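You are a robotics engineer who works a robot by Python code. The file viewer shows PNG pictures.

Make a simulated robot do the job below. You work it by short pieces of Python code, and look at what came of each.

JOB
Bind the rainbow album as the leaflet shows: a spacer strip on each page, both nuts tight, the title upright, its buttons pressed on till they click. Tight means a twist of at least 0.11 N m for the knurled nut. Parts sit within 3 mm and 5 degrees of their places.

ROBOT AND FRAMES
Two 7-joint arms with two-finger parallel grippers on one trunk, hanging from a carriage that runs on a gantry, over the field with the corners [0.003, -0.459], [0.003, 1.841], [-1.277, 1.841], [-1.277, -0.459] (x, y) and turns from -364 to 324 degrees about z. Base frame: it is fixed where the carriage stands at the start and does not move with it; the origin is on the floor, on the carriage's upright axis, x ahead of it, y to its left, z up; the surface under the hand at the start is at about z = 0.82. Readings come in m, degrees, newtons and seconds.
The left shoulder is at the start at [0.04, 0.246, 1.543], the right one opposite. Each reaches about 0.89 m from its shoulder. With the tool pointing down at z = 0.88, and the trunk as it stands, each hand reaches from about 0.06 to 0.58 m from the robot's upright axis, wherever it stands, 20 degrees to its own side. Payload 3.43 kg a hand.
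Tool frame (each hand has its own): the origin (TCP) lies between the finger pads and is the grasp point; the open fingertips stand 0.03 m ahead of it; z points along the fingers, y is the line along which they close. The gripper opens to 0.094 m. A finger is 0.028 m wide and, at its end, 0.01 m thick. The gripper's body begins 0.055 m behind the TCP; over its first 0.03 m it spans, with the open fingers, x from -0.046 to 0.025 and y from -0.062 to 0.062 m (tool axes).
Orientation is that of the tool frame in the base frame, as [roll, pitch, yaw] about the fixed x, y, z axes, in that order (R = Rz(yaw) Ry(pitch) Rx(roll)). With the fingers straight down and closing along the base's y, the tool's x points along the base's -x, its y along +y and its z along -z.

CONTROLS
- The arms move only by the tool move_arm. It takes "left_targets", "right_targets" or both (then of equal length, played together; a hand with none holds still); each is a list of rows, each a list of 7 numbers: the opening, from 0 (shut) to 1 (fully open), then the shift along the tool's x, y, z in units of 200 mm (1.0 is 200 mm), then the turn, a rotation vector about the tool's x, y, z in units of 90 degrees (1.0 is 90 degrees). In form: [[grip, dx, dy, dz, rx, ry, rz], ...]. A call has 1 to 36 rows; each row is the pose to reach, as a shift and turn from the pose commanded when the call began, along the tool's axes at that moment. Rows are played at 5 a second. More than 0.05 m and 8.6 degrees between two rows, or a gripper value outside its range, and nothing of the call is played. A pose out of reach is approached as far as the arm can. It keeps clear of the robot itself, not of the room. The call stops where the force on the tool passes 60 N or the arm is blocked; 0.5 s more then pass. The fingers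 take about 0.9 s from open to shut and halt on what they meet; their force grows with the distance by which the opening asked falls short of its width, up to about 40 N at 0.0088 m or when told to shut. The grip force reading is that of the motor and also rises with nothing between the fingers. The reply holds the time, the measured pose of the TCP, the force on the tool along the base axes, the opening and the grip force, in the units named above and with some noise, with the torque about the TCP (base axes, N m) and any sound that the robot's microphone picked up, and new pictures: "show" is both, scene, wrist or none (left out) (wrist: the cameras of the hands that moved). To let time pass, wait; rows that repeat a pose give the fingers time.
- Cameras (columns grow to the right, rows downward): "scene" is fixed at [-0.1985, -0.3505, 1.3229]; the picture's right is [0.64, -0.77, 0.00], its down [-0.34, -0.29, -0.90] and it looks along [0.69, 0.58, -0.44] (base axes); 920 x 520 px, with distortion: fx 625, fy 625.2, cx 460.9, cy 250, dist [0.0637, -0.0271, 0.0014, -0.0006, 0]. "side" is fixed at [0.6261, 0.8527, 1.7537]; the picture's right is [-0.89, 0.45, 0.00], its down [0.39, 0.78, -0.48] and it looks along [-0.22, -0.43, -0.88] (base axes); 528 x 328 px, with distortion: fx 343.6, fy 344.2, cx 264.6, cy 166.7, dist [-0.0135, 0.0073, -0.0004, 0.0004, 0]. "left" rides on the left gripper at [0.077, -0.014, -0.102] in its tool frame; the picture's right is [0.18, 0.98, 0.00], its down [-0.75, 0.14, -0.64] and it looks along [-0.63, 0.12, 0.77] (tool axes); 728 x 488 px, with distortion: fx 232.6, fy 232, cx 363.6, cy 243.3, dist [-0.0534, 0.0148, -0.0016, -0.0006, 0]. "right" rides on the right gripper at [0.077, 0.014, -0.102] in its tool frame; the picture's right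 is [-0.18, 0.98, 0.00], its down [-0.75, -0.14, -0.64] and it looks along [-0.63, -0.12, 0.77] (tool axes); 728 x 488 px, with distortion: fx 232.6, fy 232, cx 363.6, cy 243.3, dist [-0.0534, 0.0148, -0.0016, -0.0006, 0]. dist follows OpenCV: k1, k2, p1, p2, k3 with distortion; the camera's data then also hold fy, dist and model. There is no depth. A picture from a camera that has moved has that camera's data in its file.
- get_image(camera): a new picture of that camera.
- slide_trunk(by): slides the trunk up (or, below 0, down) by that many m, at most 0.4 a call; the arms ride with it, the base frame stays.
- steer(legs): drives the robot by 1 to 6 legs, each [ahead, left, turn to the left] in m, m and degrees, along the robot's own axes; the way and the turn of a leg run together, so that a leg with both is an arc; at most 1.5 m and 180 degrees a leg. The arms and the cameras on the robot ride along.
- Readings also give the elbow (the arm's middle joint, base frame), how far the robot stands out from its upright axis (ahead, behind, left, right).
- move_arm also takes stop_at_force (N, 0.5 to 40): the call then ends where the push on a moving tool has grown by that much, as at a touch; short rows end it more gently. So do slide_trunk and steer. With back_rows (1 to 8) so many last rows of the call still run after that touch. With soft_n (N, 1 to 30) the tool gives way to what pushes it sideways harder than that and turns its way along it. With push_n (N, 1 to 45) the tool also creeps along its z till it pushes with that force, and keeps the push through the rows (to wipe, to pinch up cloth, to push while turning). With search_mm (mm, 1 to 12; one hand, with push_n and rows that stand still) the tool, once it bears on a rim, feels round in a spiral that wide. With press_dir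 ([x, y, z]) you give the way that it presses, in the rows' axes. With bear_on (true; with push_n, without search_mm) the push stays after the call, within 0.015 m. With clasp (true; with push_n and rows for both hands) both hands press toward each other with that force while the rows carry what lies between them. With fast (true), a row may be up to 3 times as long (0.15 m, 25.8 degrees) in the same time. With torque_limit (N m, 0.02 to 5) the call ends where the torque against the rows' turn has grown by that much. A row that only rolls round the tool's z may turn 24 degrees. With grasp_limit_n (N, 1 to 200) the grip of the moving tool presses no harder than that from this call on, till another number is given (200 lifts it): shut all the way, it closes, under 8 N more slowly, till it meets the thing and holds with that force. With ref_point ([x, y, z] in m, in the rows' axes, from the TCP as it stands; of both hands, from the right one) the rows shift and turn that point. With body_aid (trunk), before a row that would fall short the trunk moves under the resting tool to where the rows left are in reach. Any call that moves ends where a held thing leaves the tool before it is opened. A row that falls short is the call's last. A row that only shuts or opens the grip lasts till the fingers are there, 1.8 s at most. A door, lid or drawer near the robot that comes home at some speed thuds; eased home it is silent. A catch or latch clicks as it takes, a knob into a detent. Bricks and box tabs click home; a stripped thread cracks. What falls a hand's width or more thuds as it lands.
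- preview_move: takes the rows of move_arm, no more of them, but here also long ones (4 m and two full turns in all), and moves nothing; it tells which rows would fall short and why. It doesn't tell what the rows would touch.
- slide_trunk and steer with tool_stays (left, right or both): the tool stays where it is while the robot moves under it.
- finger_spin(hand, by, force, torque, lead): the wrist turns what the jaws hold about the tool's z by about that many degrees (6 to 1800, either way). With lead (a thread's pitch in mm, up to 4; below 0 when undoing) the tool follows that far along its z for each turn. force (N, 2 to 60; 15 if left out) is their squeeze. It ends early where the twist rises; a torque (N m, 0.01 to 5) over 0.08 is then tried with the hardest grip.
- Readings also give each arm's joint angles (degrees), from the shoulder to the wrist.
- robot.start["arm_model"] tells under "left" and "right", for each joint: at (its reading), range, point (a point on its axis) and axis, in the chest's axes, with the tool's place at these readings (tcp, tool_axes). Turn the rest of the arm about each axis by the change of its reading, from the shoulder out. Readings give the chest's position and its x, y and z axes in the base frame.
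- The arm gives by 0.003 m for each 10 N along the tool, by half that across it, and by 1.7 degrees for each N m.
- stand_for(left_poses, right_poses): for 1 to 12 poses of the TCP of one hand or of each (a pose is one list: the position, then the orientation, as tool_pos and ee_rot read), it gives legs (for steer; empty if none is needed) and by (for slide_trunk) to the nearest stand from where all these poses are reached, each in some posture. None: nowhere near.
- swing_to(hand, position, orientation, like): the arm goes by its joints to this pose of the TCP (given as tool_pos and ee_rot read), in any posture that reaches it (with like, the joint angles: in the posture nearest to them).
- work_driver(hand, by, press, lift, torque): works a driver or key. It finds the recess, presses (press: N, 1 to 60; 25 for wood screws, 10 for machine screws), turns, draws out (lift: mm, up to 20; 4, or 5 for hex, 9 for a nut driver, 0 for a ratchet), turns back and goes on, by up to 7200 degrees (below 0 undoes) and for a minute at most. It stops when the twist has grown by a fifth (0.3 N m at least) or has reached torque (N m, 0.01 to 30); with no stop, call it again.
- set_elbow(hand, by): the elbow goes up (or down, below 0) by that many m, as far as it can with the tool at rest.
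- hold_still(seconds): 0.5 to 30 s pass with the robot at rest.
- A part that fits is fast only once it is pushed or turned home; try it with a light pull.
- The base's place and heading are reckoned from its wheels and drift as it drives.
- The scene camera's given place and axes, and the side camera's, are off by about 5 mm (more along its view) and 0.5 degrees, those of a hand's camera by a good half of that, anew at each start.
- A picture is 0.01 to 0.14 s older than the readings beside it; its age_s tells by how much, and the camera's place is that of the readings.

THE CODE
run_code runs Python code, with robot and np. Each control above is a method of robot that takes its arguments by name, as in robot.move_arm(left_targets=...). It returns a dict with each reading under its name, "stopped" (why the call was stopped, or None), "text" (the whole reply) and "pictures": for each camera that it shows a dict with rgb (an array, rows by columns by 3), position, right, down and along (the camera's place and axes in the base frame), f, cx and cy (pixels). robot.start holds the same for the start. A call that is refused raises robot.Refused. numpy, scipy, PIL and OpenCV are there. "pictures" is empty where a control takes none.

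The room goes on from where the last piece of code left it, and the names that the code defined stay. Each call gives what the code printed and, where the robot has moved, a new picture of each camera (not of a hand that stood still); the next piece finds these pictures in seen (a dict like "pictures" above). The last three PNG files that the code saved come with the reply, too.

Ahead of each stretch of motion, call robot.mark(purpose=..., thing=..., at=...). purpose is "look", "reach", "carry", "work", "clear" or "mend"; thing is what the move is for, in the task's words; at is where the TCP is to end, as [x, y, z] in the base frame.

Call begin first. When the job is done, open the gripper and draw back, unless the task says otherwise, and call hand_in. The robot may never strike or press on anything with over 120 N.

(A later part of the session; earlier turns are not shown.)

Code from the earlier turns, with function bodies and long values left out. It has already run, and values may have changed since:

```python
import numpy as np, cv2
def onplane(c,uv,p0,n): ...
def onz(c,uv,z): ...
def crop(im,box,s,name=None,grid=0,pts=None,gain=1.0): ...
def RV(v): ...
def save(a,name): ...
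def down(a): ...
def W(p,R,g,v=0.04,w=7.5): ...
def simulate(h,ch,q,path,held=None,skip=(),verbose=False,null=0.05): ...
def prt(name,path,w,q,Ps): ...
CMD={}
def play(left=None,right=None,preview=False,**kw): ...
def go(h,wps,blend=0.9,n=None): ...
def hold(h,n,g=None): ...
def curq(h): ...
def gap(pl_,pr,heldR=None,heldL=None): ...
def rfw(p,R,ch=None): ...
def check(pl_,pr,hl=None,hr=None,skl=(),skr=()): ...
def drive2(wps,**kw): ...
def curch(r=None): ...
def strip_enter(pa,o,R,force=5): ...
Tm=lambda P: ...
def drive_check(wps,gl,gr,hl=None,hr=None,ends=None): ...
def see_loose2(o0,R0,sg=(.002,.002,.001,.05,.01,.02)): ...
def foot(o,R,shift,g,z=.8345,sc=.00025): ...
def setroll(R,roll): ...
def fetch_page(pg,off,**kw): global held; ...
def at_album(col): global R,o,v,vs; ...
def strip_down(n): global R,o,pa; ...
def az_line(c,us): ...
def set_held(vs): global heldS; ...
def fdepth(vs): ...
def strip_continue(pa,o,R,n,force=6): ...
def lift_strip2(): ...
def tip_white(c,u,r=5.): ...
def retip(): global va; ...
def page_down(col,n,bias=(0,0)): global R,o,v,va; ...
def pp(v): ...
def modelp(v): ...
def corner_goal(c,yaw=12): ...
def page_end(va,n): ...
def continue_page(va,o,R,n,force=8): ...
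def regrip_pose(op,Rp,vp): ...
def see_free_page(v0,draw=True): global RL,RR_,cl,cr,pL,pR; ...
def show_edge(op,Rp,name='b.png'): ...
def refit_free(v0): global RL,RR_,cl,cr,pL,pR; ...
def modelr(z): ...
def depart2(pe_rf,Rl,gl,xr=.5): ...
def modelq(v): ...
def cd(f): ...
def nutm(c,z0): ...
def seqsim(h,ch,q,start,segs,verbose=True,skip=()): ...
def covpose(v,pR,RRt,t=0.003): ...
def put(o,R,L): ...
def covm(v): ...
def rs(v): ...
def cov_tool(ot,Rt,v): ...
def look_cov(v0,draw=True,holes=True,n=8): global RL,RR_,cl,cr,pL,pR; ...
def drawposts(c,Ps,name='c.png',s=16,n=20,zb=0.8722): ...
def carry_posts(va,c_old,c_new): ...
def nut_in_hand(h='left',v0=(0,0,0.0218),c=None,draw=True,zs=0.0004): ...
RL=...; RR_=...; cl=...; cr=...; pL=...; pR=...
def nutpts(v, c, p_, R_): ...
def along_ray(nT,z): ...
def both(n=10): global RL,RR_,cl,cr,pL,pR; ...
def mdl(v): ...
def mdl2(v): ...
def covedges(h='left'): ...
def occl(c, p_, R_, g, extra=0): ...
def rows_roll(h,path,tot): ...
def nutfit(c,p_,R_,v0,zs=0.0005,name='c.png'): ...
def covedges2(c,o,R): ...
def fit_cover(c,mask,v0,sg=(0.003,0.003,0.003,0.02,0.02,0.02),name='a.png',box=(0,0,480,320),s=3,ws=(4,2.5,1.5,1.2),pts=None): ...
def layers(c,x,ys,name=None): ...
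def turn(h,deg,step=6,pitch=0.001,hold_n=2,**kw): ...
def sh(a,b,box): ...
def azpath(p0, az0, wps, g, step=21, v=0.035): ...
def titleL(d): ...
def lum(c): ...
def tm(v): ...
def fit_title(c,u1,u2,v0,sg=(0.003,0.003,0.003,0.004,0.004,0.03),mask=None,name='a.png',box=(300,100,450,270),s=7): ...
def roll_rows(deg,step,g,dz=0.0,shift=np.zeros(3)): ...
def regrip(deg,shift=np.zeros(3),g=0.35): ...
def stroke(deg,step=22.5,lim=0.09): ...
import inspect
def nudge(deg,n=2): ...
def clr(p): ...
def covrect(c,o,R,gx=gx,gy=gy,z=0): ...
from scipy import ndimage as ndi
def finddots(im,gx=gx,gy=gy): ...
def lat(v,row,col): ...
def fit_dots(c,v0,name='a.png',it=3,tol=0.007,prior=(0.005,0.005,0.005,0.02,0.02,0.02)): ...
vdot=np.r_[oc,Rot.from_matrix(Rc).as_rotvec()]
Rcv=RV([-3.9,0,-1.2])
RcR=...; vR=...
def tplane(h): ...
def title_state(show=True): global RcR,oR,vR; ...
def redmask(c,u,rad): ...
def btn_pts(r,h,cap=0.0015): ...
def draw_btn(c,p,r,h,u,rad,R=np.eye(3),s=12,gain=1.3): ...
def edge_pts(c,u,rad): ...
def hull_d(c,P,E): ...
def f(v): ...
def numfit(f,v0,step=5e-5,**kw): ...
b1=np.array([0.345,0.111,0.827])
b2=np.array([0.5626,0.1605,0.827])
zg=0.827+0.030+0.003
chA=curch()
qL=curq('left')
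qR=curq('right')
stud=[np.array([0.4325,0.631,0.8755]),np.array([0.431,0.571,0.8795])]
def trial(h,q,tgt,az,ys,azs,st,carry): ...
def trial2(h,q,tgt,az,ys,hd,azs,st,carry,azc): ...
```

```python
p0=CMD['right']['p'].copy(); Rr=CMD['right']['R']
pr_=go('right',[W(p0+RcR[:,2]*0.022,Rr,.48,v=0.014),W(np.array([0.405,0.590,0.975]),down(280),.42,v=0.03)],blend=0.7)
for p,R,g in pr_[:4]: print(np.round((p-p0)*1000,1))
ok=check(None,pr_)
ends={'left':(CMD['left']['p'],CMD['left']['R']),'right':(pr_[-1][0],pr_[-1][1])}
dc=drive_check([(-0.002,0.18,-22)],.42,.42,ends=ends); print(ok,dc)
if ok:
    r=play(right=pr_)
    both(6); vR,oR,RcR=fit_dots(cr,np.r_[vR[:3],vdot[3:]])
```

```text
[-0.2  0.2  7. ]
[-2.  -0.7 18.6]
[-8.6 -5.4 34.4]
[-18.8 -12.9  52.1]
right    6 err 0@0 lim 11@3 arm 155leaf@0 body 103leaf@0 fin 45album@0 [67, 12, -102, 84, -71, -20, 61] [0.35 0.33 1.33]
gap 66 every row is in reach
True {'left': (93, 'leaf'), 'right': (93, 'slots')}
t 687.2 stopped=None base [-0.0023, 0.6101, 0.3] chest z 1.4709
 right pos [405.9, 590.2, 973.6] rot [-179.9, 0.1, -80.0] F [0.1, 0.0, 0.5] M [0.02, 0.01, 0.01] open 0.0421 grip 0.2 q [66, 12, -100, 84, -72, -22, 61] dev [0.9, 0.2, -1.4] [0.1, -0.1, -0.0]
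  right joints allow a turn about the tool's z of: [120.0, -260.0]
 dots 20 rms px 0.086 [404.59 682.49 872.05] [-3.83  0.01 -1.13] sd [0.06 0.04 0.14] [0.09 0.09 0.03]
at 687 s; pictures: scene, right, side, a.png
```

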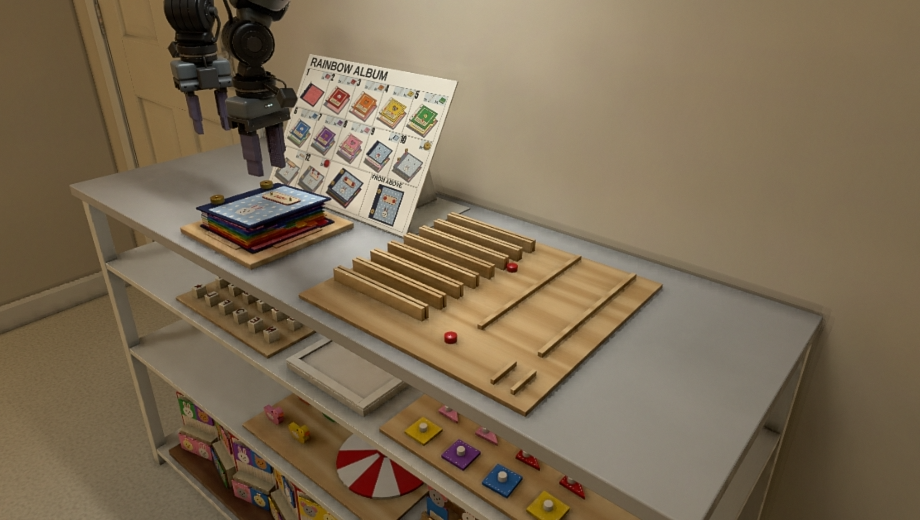

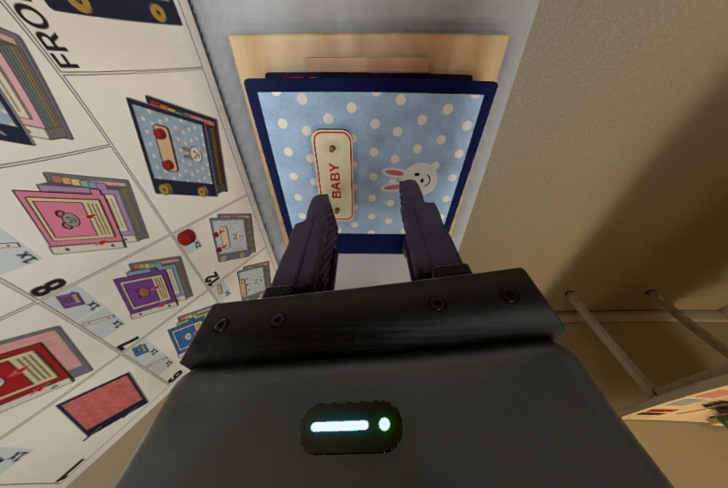

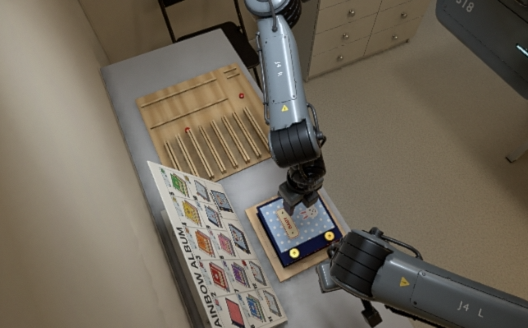

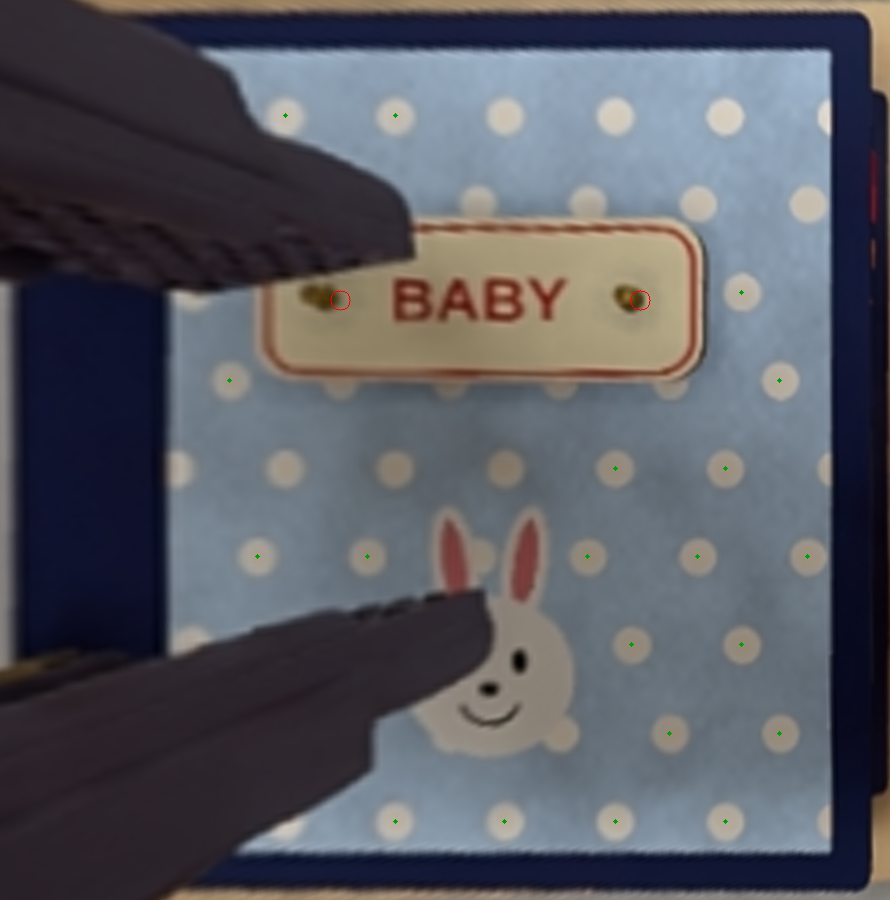

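```python
wps=[(-0.013,0.40,0.3),(-0.011,0.18,-22)]
print(drive_check(wps,.42,.42))
robot.mark(purpose="reach", thing="the two buttons", at=[0.5626,0.1545,0.860])
r=drive2(wps)
both(6)
```

```text
{'left': (106, 'leaf'), 'right': (93, 'slots')}
t 690.5 stopped=None base [-0.0093, 0.176, -21.8] chest z 1.4706
 left pos [461.9, 190.4, 1002.1] rot [179.6, 0.0, 53.3] F [-0.7, -0.3, -0.3] M [-0.01, -0.02, 0.0] open 0.0398 grip 0.0 q [65, 37, -92, 96, -74, -22, 41] dev [0.0, 0.0, 0.4] [0.0, 0.0, 0.0]
 right pos [360.2, 7.5, 975.3] rot [-179.8, -0.1, -101.8] F [0.5, 0.2, -0.2] M [-0.02, 0.01, -0.01] open 0.0395 grip 0.0 q [66, 12, -100, 84, -72, -22, 61] dev [0.0, 0.0, 0.4] [0.0, 0.0, 0.0]
at 690 s; pictures: scene, right, left, side
```

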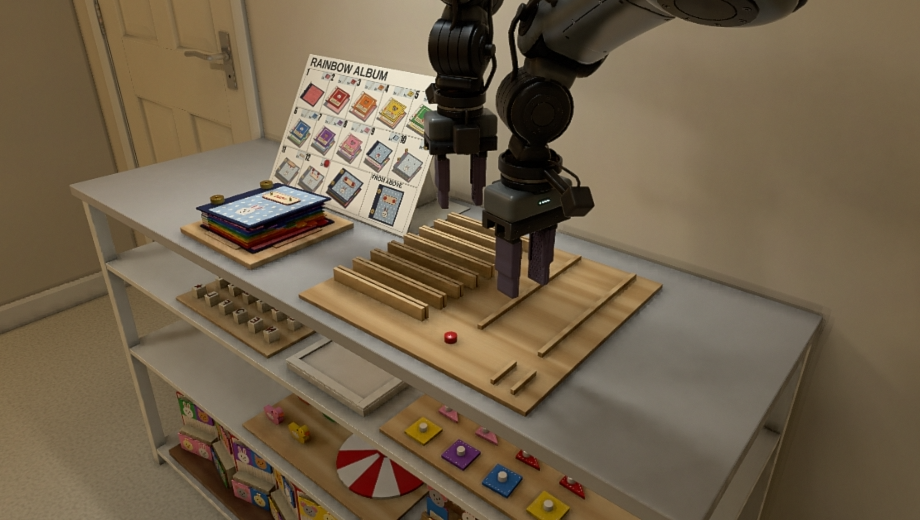

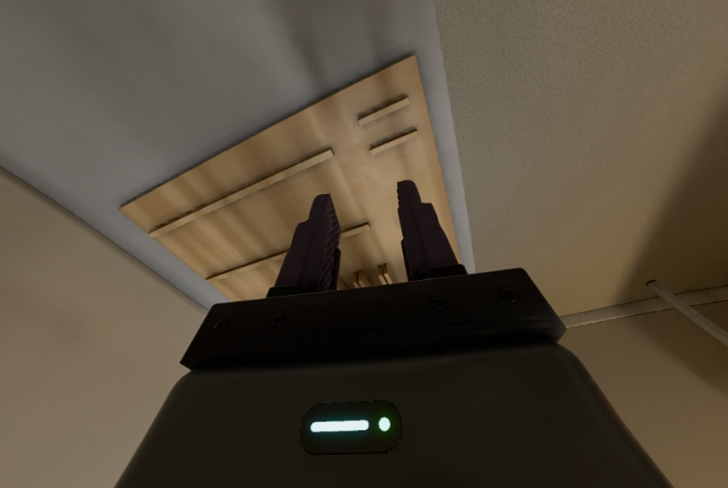

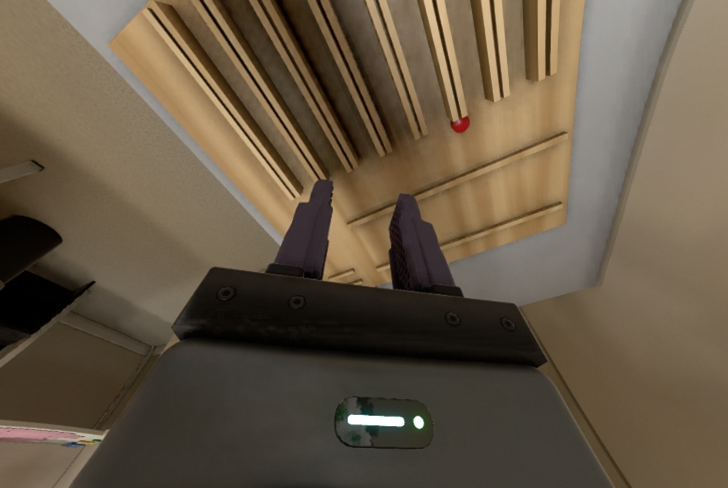

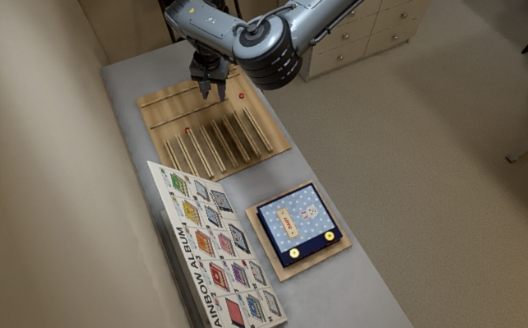

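```python
pb=np.ravel(onz(cl,(460.5,124.5),0.835)); print(pb)
print([np.round(np.ravel(onz(cl,u,0.851))*1000,1) for u in ((427,134),(502,99),(468,115))])
hl_=np.array([0.5626,0.1535,0.893]); hr_=np.array([0.345,0.116,0.888])
pl_=go('left',[W(hl_+[-0.01,0.003,0.03],down(86),.40,v=0.035),W(hl_,down(90),.38,v=0.015)])
pr_=go('right',[W(hr_+[0.002,-0.012,0.025],down(269),.40,v=0.03),W(hr_,down(270),.38,v=0.015)])
n=max(len(pl_),len(pr_))+1
pl2=pl_+[pl_[-1]]*(n-len(pl_)); pr2=pr_+[pr_[-1]]*(n-len(pr_))
ok=check(pl2,pr2); print(ok)
if ok:
    r=play(left=pl2,right=pr2)
    both(8)
```

```text
[0.5619 0.162  0.835 ]
[array([524.7, 173.8, 851. ]), array([598.8, 173.5, 851. ]), array([566.5, 173.5, 851. ])]
left     10 err 0@0 lim 12@0 arm 126wall@9 body 96slots@8 fin 11slots@8 [61, 17, -96, 46, -60, -11, 50] [0.41 0.35 1.3 ]
right    10 err 0@0 lim 13@0 arm 177slots@7 body 95slots@7 fin 30tray@7 [56, -6, -106, 63, -63, -25, 47] [ 0.21 -0.11  1.28]
gap 54 every row is in reach
True
t 693.3 stopped=None base [-0.0094, 0.1755, -21.8] chest z 1.4706
 left pos [562.5, 154.1, 892.0] rot [180.0, -0.1, 89.7] F [-0.5, -0.1, 0.1] M [-0.01, -0.05, 0.01] open 0.0363 grip 0.1 q [58, 17, -90, 45, -62, -15, 46] dev [-0.1, 0.6, -1.0] [0.1, -0.0, -0.3]
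 right pos [346.5, 117.0, 888.1] rot [-179.7, 0.3, -90.3] F [-0.3, -0.1, 0.7] M [0.03, -0.01, -0.04] open 0.0365 grip 0.1 q [57, -6, -108, 63, -62, -24, 47] dev [1.5, 1.0, 0.1] [0.3, -0.3, -0.3]
  left joints allow a turn about the tool's z of: [250.0, -280.0]
  right joints allow a turn about the tool's z of: [250.0, -250.0]
at 693 s; pictures: scene, right, left, side
```

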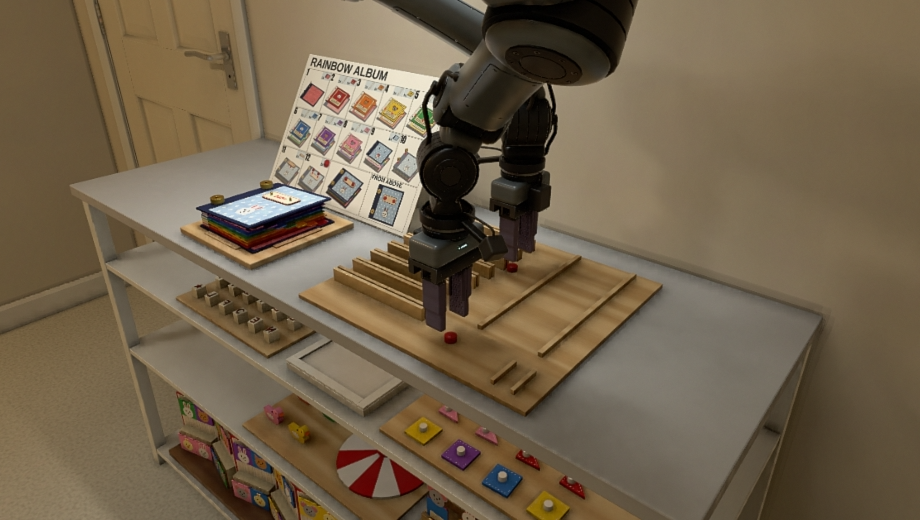

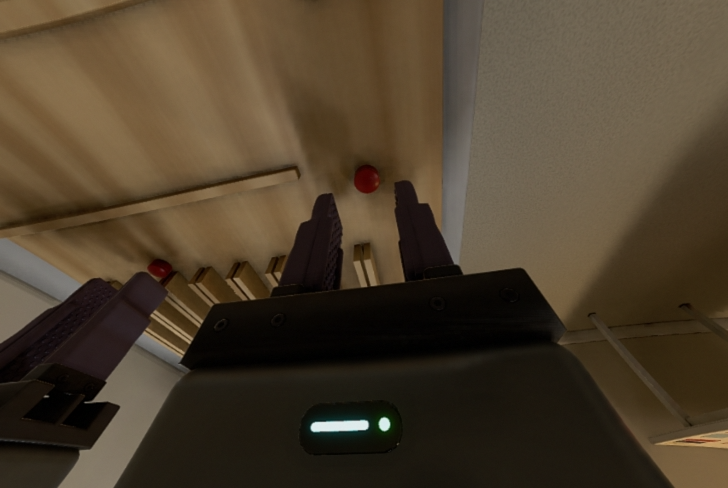

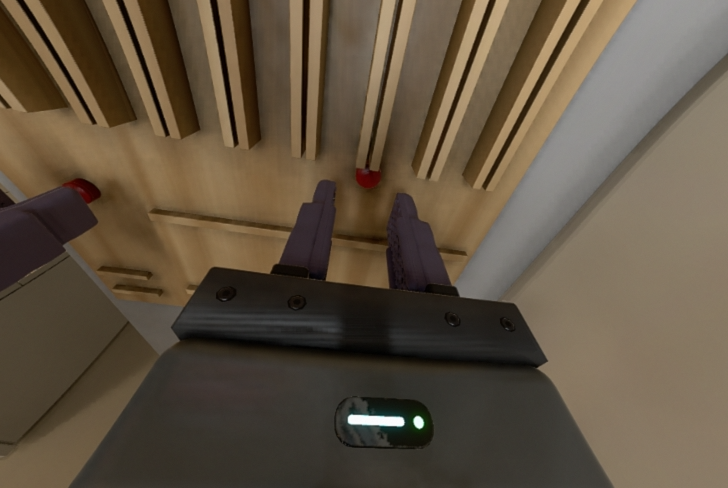

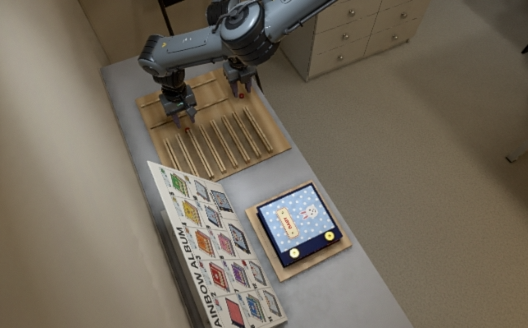

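```python
def edge_pts2(c,u,rad,frac=0.5):
    x0,y0=int(u[0])-rad,int(u[1])-rad
    im=cv2.resize(np.asarray(c['rgb'],np.float32)[y0:y0+2*rad,x0:x0+2*rad],None,fx=6,fy=6,interpolation=cv2.INTER_CUBIC)
    t=im[...,1]/np.maximum(im[...,0],1)
    m=ndi.binary_fill_holes(t<0.42); lab,n=ndi.label(m); k=np.argmax([(lab==i).sum() for i in range(1,n+1)])+1
    cs,_=cv2.findContours((lab==k).astype(np.uint8),cv2.RETR_EXTERNAL,cv2.CHAIN_APPROX_NONE)
    C=cs[0][::5,0,:].astype(float); cen=np.array(ndi.center_of_mass(lab==k))[::-1]
    out=[];bg=[]
    s=np.arange(-14,22)
    for p in C:
        d=(p-cen)/np.linalg.norm(p-cen); xs=p[0]+d[0]*s; ys=p[1]+d[1]*s
        g=ndi.map_coordinates(im[...,1],[ys,xs],order=1,mode='nearest'); r_=ndi.map_coordinates(im[...,0],[ys,xs],order=1,mode='nearest'); b_=ndi.map_coordinates(im[...,2],[ys,xs],order=1,mode='nearest')
        gi,go_=g[:3].mean(),g[-6:].mean()
        if go_-gi<18: continue
        th=gi+frac*(go_-gi); j=np.argmax(g>th)
        if j==0: continue
        tt=s[j-1]+(th-g[j-1])/(g[j]-g[j-1]); out.append(p+d*tt); bg.append([r_[-6:].mean(),go_,b_[-6:].mean()])
    return (np.array(out)+0.5)/6-0.5+[x0,y0],np.array(bg)
def showE(c,u,rad,E,p,r,h,R=np.eye(3),s=12,gain=1.6):
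    im=draw_btn(c,p,r,h,u,rad,R=R,s=s,gain=gain)
    for e in E: cv2.circle(im,tuple(((e-[int(u[0])-rad,int(u[1])-rad]+0.5)*s-0.5).astype(int)),2,(0,255,255),-1)
    return im
Er1,_=edge_pts2(cr,(367,179),22); El2,_=edge_pts2(cl,(368,178),22); El2=El2[El2[:,1]>173]
Er2,bg=edge_pts2(cr,(160,268),22); Er2=Er2[(bg[:,0]>bg[:,2]*1.4)&(Er2[:,1]<272)]
El1,bg=edge_pts2(cl,(83,190),26); El1=El1[(bg[:,0]>bg[:,2]*1.4)]
def f(v): return np.r_[hull_d(cr,btn_pts(v[0],v[1])+[v[2],v[3],0.827],Er1),hull_d(cl,btn_pts(v[0],v[1])+[v[4],v[5],0.827],El2),hull_d(cr,btn_pts(v[0],v[1])+[v[6],v[7],0.827],Er2),hull_d(cl,btn_pts(v[0],v[1])+[v[8],v[9],0.827],El1)]
s_=numfit(f,[0.009,0.011,0.346,0.111,0.563,0.161,0.563,0.161,0.346,0.111]); v=s_.x; print(np.round(v*1000,2),np.median(np.abs(s_.fun)))
ims=[showE(c,u,26,E,np.array([v[2+2*i],v[3+2*i],0.827]),v[0],v[1],s=7) for i,(c,u,E) in enumerate(((cr,(367,179),Er1),(cl,(368,178),El2),(cr,(160,268),Er2),(cl,(83,190),El1)))]
save(np.hstack(ims),'a.png')
print('pL',pL,'pR',pR)
print('b1 in right tool',np.round((np.array([v[2],v[3],0.827])-pR)@RR_*1000,2),'b2 in left tool',np.round((np.array([v[4],v[5],0.827])-pL)@RL*1000,2))
crop(cl['rgb'],(280,130,450,230),8,name='b.png',gain=1.5,grid=10)
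vb=v.copy()
```

```text
[  8.83  10.52 344.72 110.31 562.38 161.55 563.82 162.16 343.35 109.22] 0.14293698934238466
pL [0.5607 0.1544 0.891 ] pR [0.3456 0.1163 0.8878]
b1 in right tool [ 6.34  1.03 60.72] b2 in left tool [ 7.06  1.61 64.  ]
at 693 s; pictures: a.png, b.png
```

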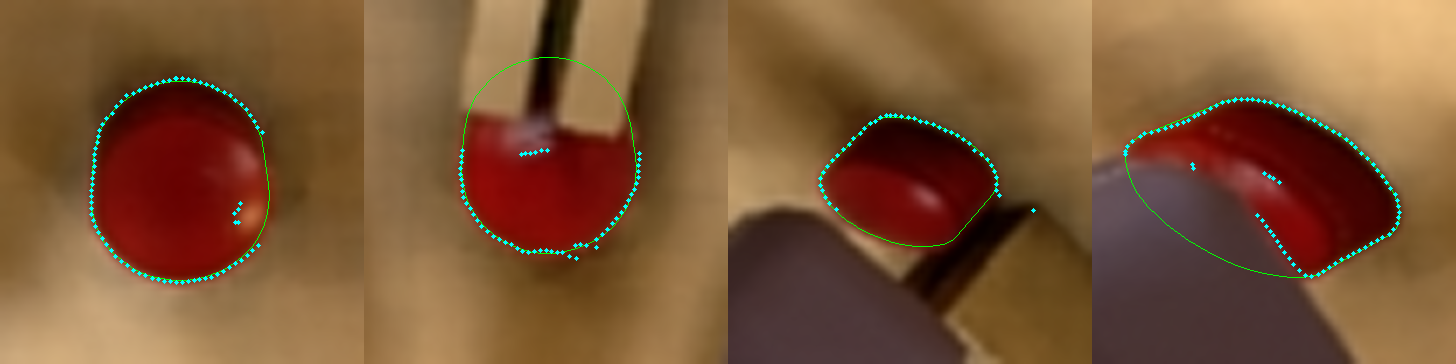

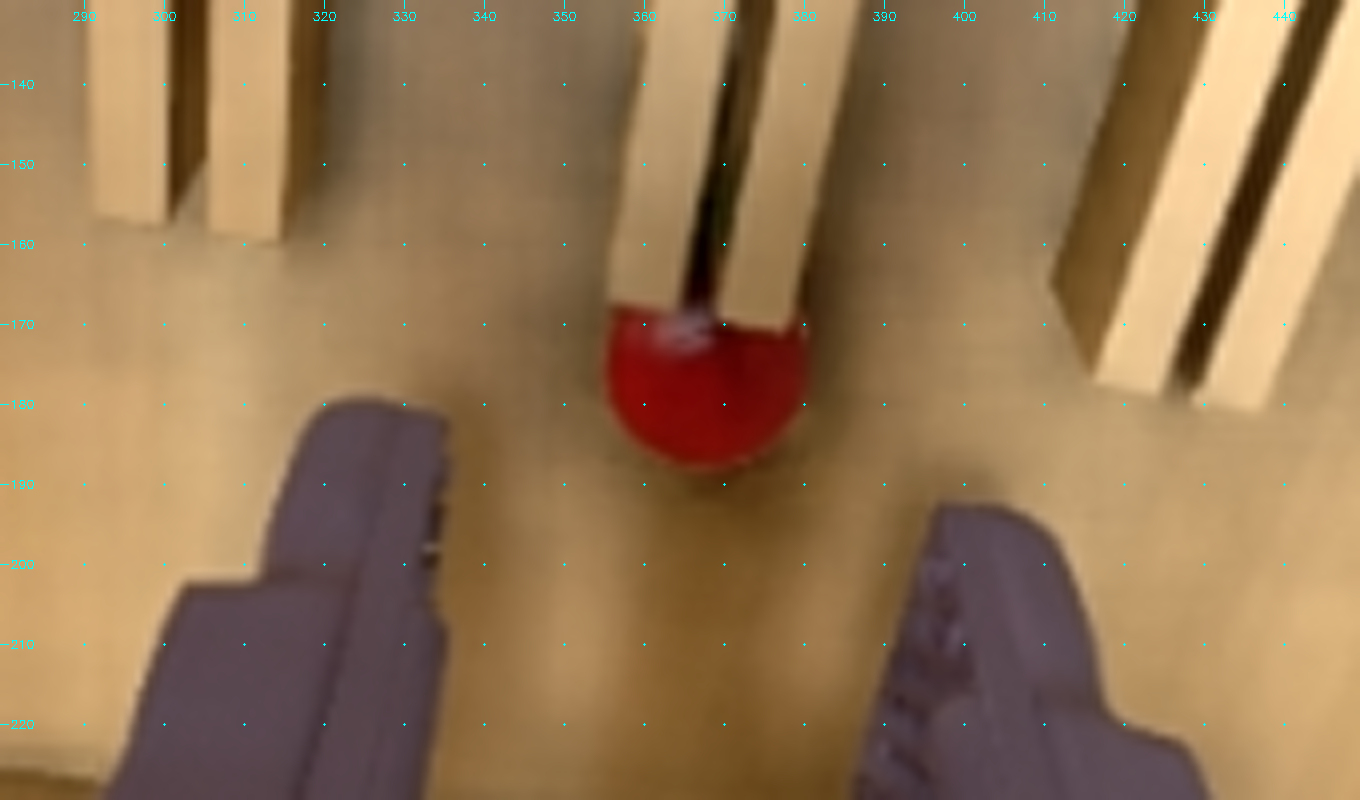

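```python
def intool(c,u,p_,R_,z): return (np.ravel(onplane(c,u,p_+R_[:,2]*z,R_[:,2]))-p_)@R_
for z in (0.029,0.030,0.031): print(z,[np.round(intool(cl,u,pL,RL,z)*1000,2) for u in ((335,181),(397,192.5))])
for zt in (0.849,0.851,0.852):
    print(zt,[np.round((np.ravel(onz(cl,u,zt))-pL)@RL*1000,1).tolist() for u in ((355.5,167.2),(378,170.8),(314.7,159.7),(416.3,177.3))])
print('base',[np.round((np.ravel(onz(cl,u,0.827))-pL)@RL*1000,1).tolist() for u in ((410.8,165),)])
crop(cr['rgb'],(300,150,440,230),8,name='b.png',gain=1.8,grid=10)
```

```text
0.029 [array([ 12.06, -19.88,  29.  ]), array([11.45, 18.62, 29.  ])]
0.03 [array([ 11.58, -19.93,  30.  ]), array([10.96, 18.87, 30.  ])]
0.031 [array([ 11.1 , -19.97,  31.  ]), array([10.48, 19.13, 31.  ])]
0.849 [[17.5, -8.7, 42.0], [17.8, 5.8, 42.0], [17.7, -34.4, 42.0], [18.1, 31.3, 42.1]]
0.851 [[18.3, -8.8, 40.0], [18.6, 5.5, 40.0], [18.5, -34.1, 40.0], [18.9, 30.7, 40.1]]
0.852 [[18.7, -8.8, 39.0], [19.0, 5.4, 39.0], [18.9, -34.0, 39.0], [19.3, 30.4, 39.1]]
base [[17.7, 31.3, 64.1]]
at 693 s; pictures: b.png
```

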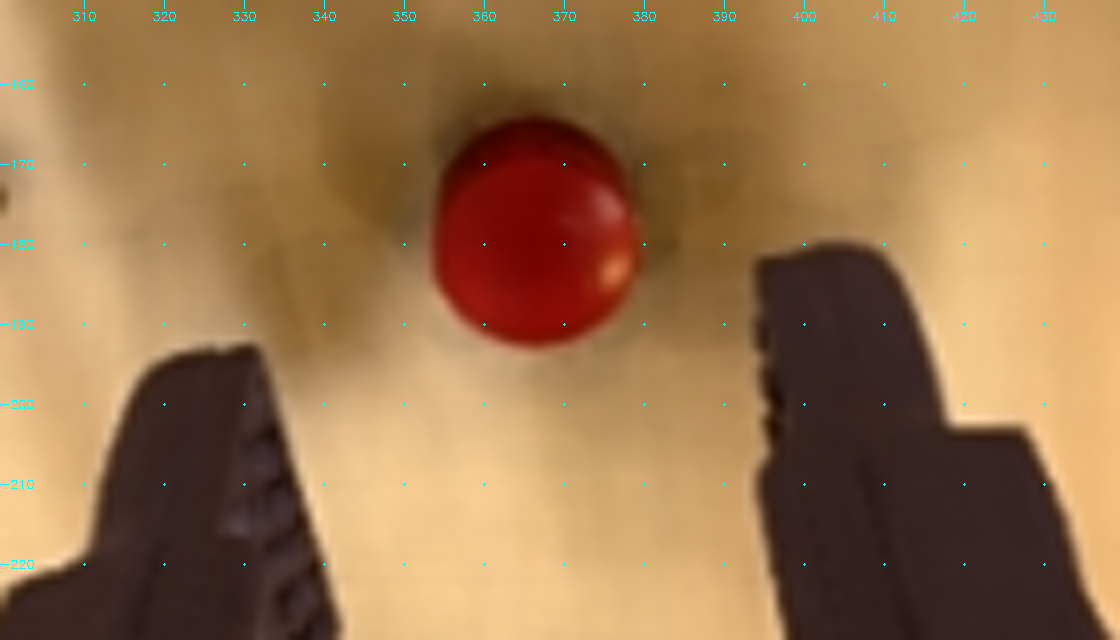

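```python
RLc=CMD['left']['R']; RRc=CMD['right']['R']
gl=CMD['left']['p']+RLc@np.array([0.0030,0.0021,0.0322]); gr=CMD['right']['p']+RRc@np.array([0.0023,0.0013,0.0281])
pl_=go('left',[W(gl,RLc,.34,v=0.008)],n=6); pr_=go('right',[W(gr,RRc,.34,v=0.008)],n=6)
print(len(pl_),len(pr_),gl,gr)
n=max(len(pl_),len(pr_))+1
r=play(left=pl_+[pl_[-1]]*(n-len(pl_)),right=pr_+[pr_[-1]]*(n-len(pr_)),stop_at_force=5)
both(8)
a=np.array(crop(cl['rgb'],(310,160,420,250),6,gain=1.6,grid=10)); b=np.array(crop(cr['rgb'],(310,160,420,250),6,gain=1.9,grid=10)); save(np.hstack([a,b]),'a.png')
```

```text
6 6 [0.5647 0.1565 0.8608] [0.3437 0.1137 0.8599]
t 695.3 stopped=None base [-0.0094, 0.1755, -21.8] chest z 1.4706
 left pos [563.7, 158.9, 859.7] rot [-179.9, -0.1, 89.7] F [-0.5, 0.2, -0.4] M [-0.02, 0.0, -0.02] open 0.0325 grip 0.2 q [56, 12, -91, 34, -58, -11, 41] dev [-1.0, 2.4, -1.1] [0.1, 0.1, -0.3]
 right pos [344.2, 114.2, 859.0] rot [-179.8, 0.2, -90.4] F [0.1, -0.2, -0.5] M [-0.02, -0.02, -0.02] open 0.0335 grip 0.0 q [54, -8, -109, 58, -59, -23, 44] dev [0.5, 0.5, -0.9] [0.2, -0.2, -0.4]
  left joints allow a turn about the tool's z of: [250.0, -280.0]
  right joints allow a turn about the tool's z of: [240.0, -240.0]
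at 695 s; pictures: scene, right, left, side, a.png
```

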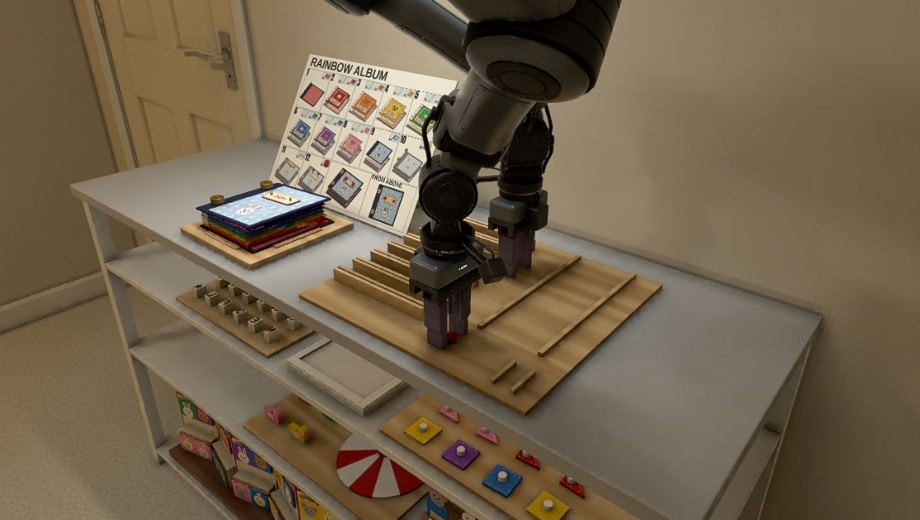

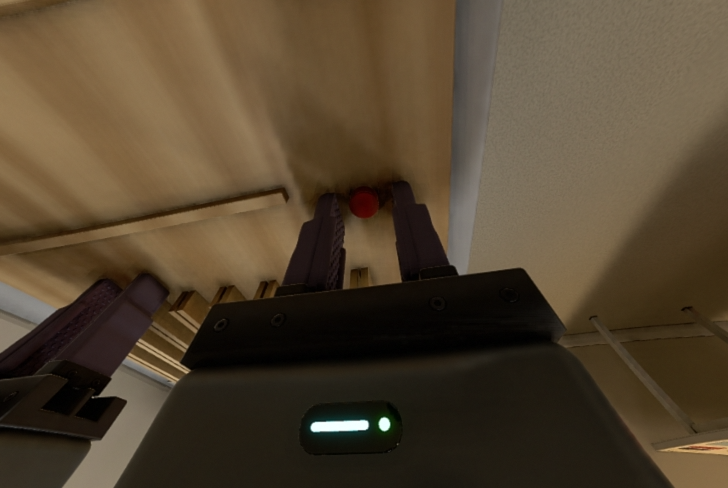

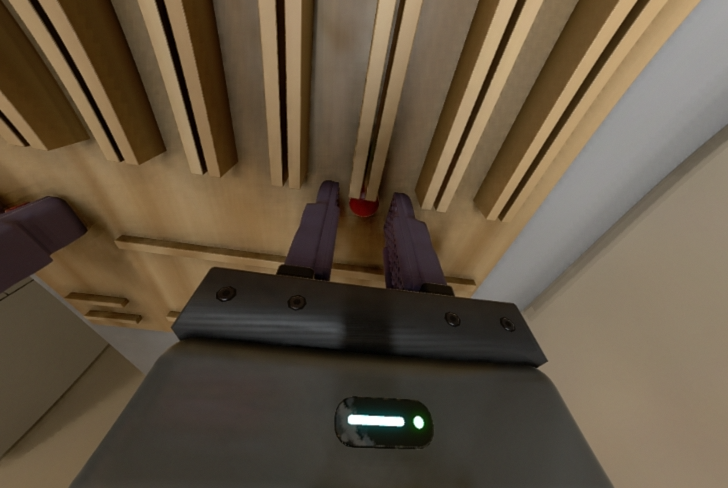

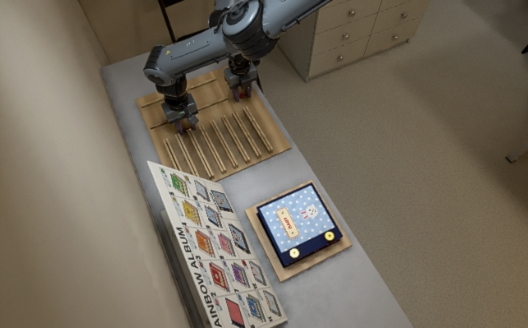

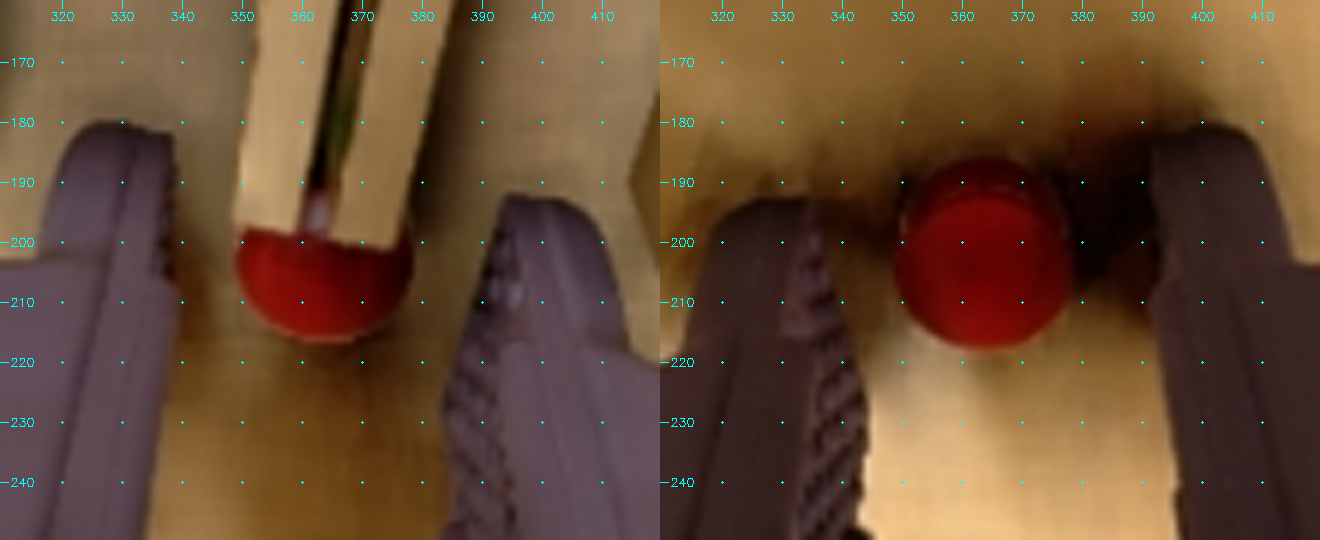

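```python
cl_g,cr_g,pLg,pRg,RLg,RRg=cl,cr,pL,pR,RL,RR_
robot.mark(purpose="reach", thing="the two buttons", at=[float(x) for x in gl])
r=play(left=hold('left',3,0.0),right=hold('right',3,0.0),grasp_limit_n=20)
both(8)
a=np.array(crop(cl['rgb'],(310,160,420,250),6,gain=1.6,grid=10)); b=np.array(crop(cr['rgb'],(310,160,420,250),6,gain=1.9,grid=10)); save(np.hstack([a,b]),'a.png')
```

```text
t 697.0 stopped=None base [-0.0094, 0.1755, -21.8] chest z 1.4706
 left pos [563.7, 158.9, 859.8] rot [-179.9, -0.1, 89.7] F [0.3, -0.7, 0.4] M [0.01, 0.0, 0.03] open 0.0168 grip 19.5 q [56, 12, -91, 34, -58, -11, 41] dev [-1.0, 2.4, -1.0] [0.1, 0.1, -0.3]
 right pos [344.3, 114.2, 858.9] rot [-179.8, 0.2, -90.4] F [-0.6, -0.4, -0.6] M [-0.01, 0.01, 0.02] open 0.0169 grip 19.5 q [54, -8, -109, 58, -59, -23, 44] dev [0.6, 0.5, -1.0] [0.2, -0.2, -0.4]
  left_mean force: [-0.08, -0.03, 0.07]
  right_mean force: [0.06, 0.05, 0.12]
  left joints allow a turn about the tool's z of: [250.0, -280.0]
  right joints allow a turn about the tool's z of: [240.0, -240.0]
at 697 s; pictures: scene, right, left, side, a.png
```

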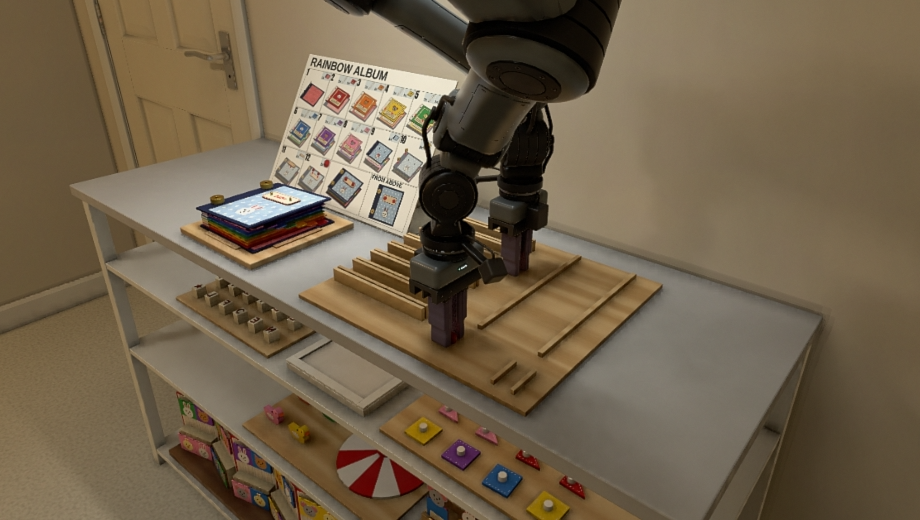

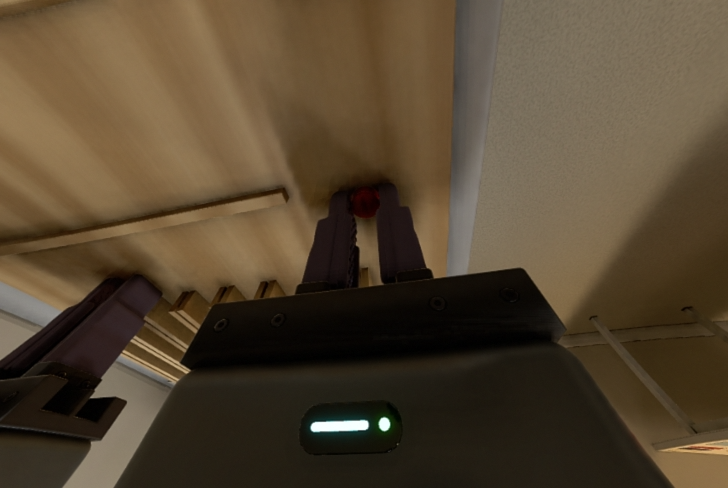

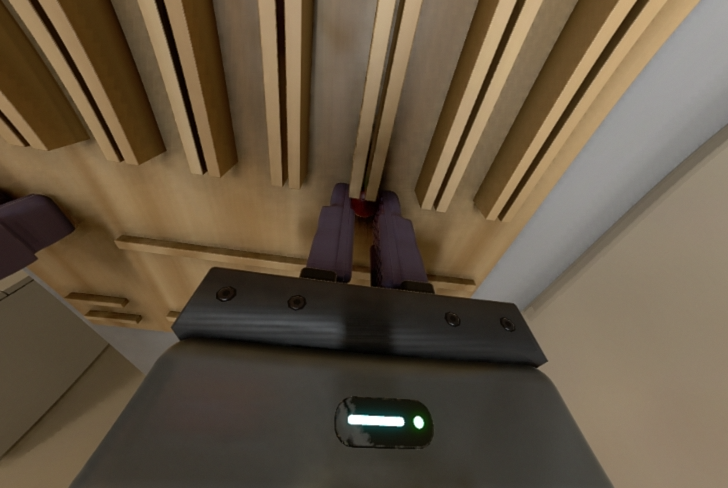

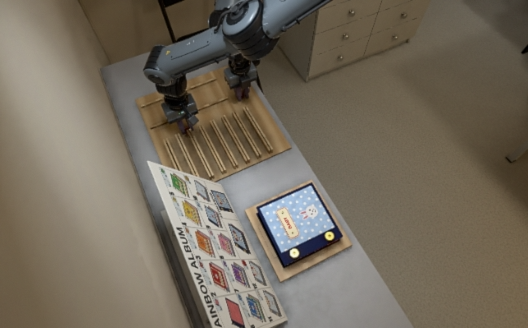

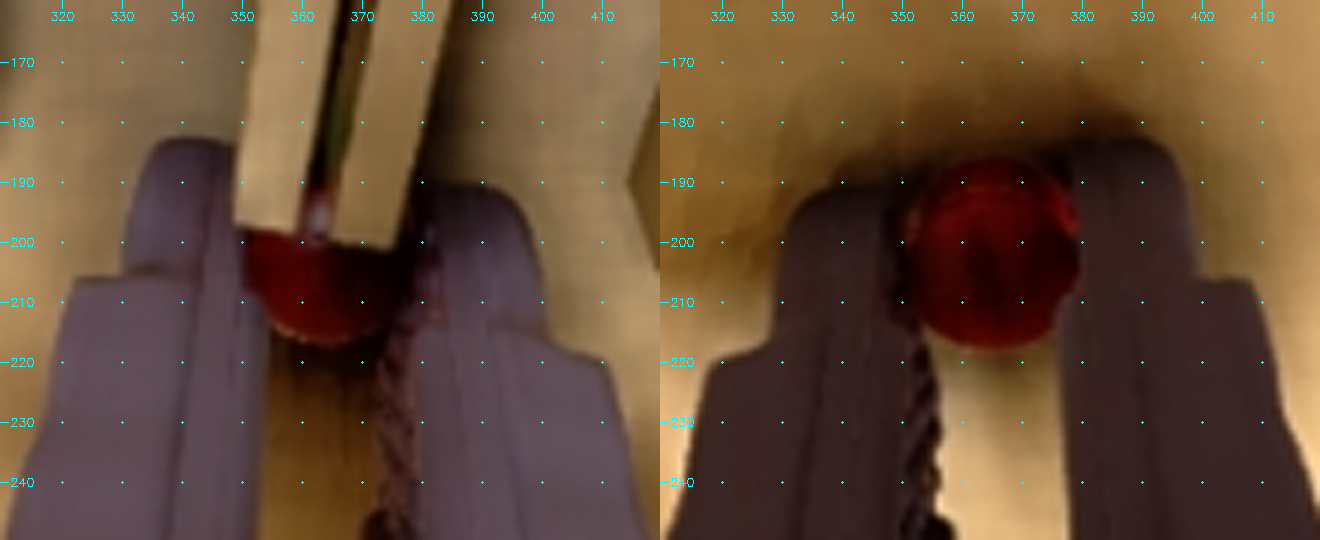

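```python
heldB=btn_pts(0.009,0.0105)[::6]*[1,1,-1]+[0.004,0,0.033]
pl0=CMD['left']['p'].copy(); pr0=CMD['right']['p'].copy()
pcl,Rcl=rfw((0.43,0.19,0.99),down(85)); pcr,Rcr=rfw((0.428,-0.032,0.955),down(270))
pl_=go('left',[W(pl0+[0,-0.003,0.006],CMD['left']['R'],0,v=0.006),W(pl0+[-0.002,-0.006,0.045],CMD['left']['R'],0,v=0.018),W(pcl,Rcl,0,v=0.035)],blend=0.7)
pr_=go('right',[W(pr0+[0,0,0.025],CMD['right']['R'],0,v=0.014),W(pcr,Rcr,0,v=0.035)],blend=0.7)
for p,R,g in pl_[:6]: print(np.round((p-pl0)*1000,1))
n=max(len(pl_),len(pr_))
pl2=pl_+[pl_[-1]]*(n-len(pl_)); pr2=pr_+[pr_[-1]]*(n-len(pr_))
ok=check(pl2,pr2,heldB,heldB); print(ok)
wps=[(-0.013,0.40,0.0),(-0.002,0.61,0.0)]
print(drive_check(wps,.18,.18,heldB,heldB,ends={'left':(pcl,Rcl),'right':(pcr,Rcr)}))
```

```text
[-0.1 -1.5  4.1]
[-0.5 -3.3 14.2]
[-2.3 -4.4 30.6]
[-11.4  -1.8  49.1]
[-32.5   6.6  69.6]
[-57.4  16.8  90.2]
left     9 err 0@0 lim 13@7 arm 123wall@2 body 68slots@0 fin 0slots@0 held 0slots@0 [67, 37, -96, 95, -71, -20, 50] [0.43 0.46 1.35]
right    9 err 0@0 lim 14@5 arm 158slots@0 body 76slots@0 fin 10tray@0 held 7tray@0 [65, 12, -100, 78, -69, -21, 64] [ 0.2  -0.22  1.32]
gap 69 every row is in reach
False
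{'left': (105, 'slots'), 'right': (70, 'slots')}
at 697 s; pictures: scene, side
```

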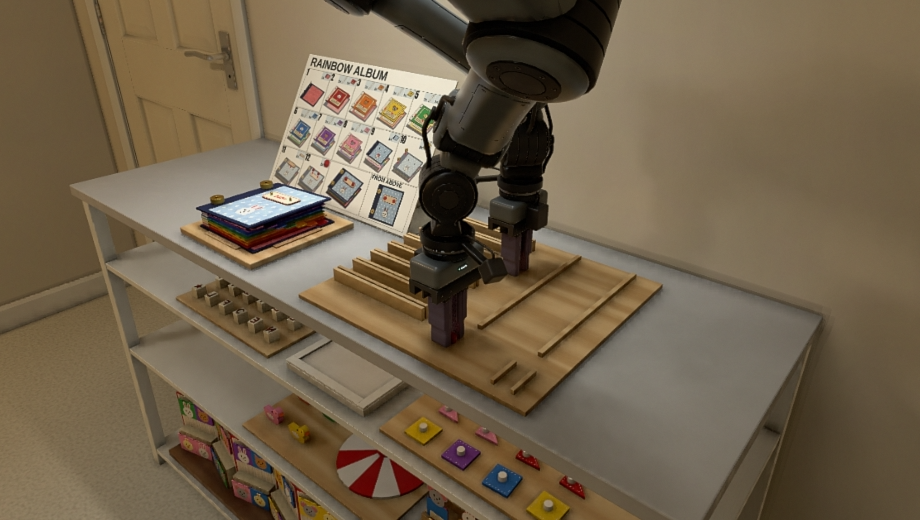

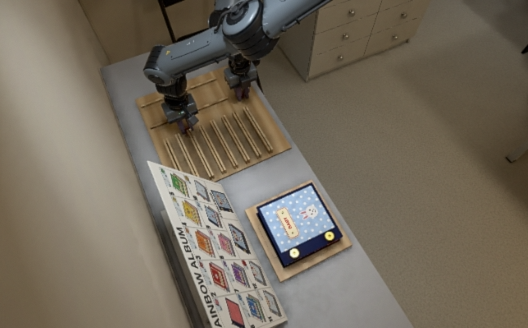

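```python
robot.mark(purpose="carry", thing="the two buttons", at=[0.431,0.576,0.915])
r=play(left=pl2,right=pr2)
if not r['stopped'] and r['left_opening']>0.015 and r['right_opening']>0.015:
    r=drive2(wps)
both(8)
a=np.array(crop(cl['rgb'],(310,160,420,250),6,gain=1.6,grid=10)); b=np.array(crop(cr['rgb'],(310,160,420,250),6,gain=1.6,grid=10)); save(np.hstack([a,b]),'b.png')
vR,oR,RcR=fit_dots(cr,vR,tol=0.008)
```

```text
t 699.3 stopped=None base [-0.0094, 0.1755, -21.8] chest z 1.4707
 left pos [459.5, 192.7, 987.8] rot [180.0, 0.0, 63.3] F [0.6, 0.5, 0.2] M [0.0, 0.0, 0.0] open 0.0168 grip 18.8 q [62, 37, -90, 94, -74, -23, 48] dev [-0.0, -0.3, -2.2] [-0.0, -0.0, 0.1]
 right pos [374.0, -11.9, 954.1] rot [179.8, 0.0, -112.2] F [0.1, 0.3, -0.8] M [-0.02, 0.0, -0.01] open 0.0169 grip 19.5 q [64, 12, -98, 77, -71, -22, 64] dev [-1.1, 0.5, -0.9] [0.1, 0.2, -0.4]
  left joints allow a turn about the tool's z of: [240.0, -120.0]
  right joints allow a turn about the tool's z of: [120.0, -260.0]
t 702.5 stopped=None base [0.0006, 0.6168, -0.1] chest z 1.4708
 left pos [428.9, 804.3, 988.0] rot [180.0, 0.0, 85.0] F [-0.4, 0.3, -0.6] M [-0.02, 0.0, 0.02] open 0.0168 grip 19.1 q [62, 37, -90, 94, -74, -23, 48] dev [0.0, 0.0, 0.4] [0.0, 0.0, 0.0]
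 right pos [424.6, 583.9, 955.1] rot [-179.9, 0.4, -90.2] F [-0.5, -1.2, 0.7] M [0.01, -0.02, -0.04] open 0.0169 grip 19.1 q [63, 12, -98, 78, -70, -22, 63] dev [0.0, 0.0, 0.4] [0.0, 0.0, 0.0]
 dots 27 rms px 0.06 [405.09 683.21 871.9 ] [-3.9   0.1  -1.13] sd [0.04 0.03 0.1 ] [0.05 0.06 0.02]
at 703 s; pictures: scene, right, left, side, b.png, a.png
```

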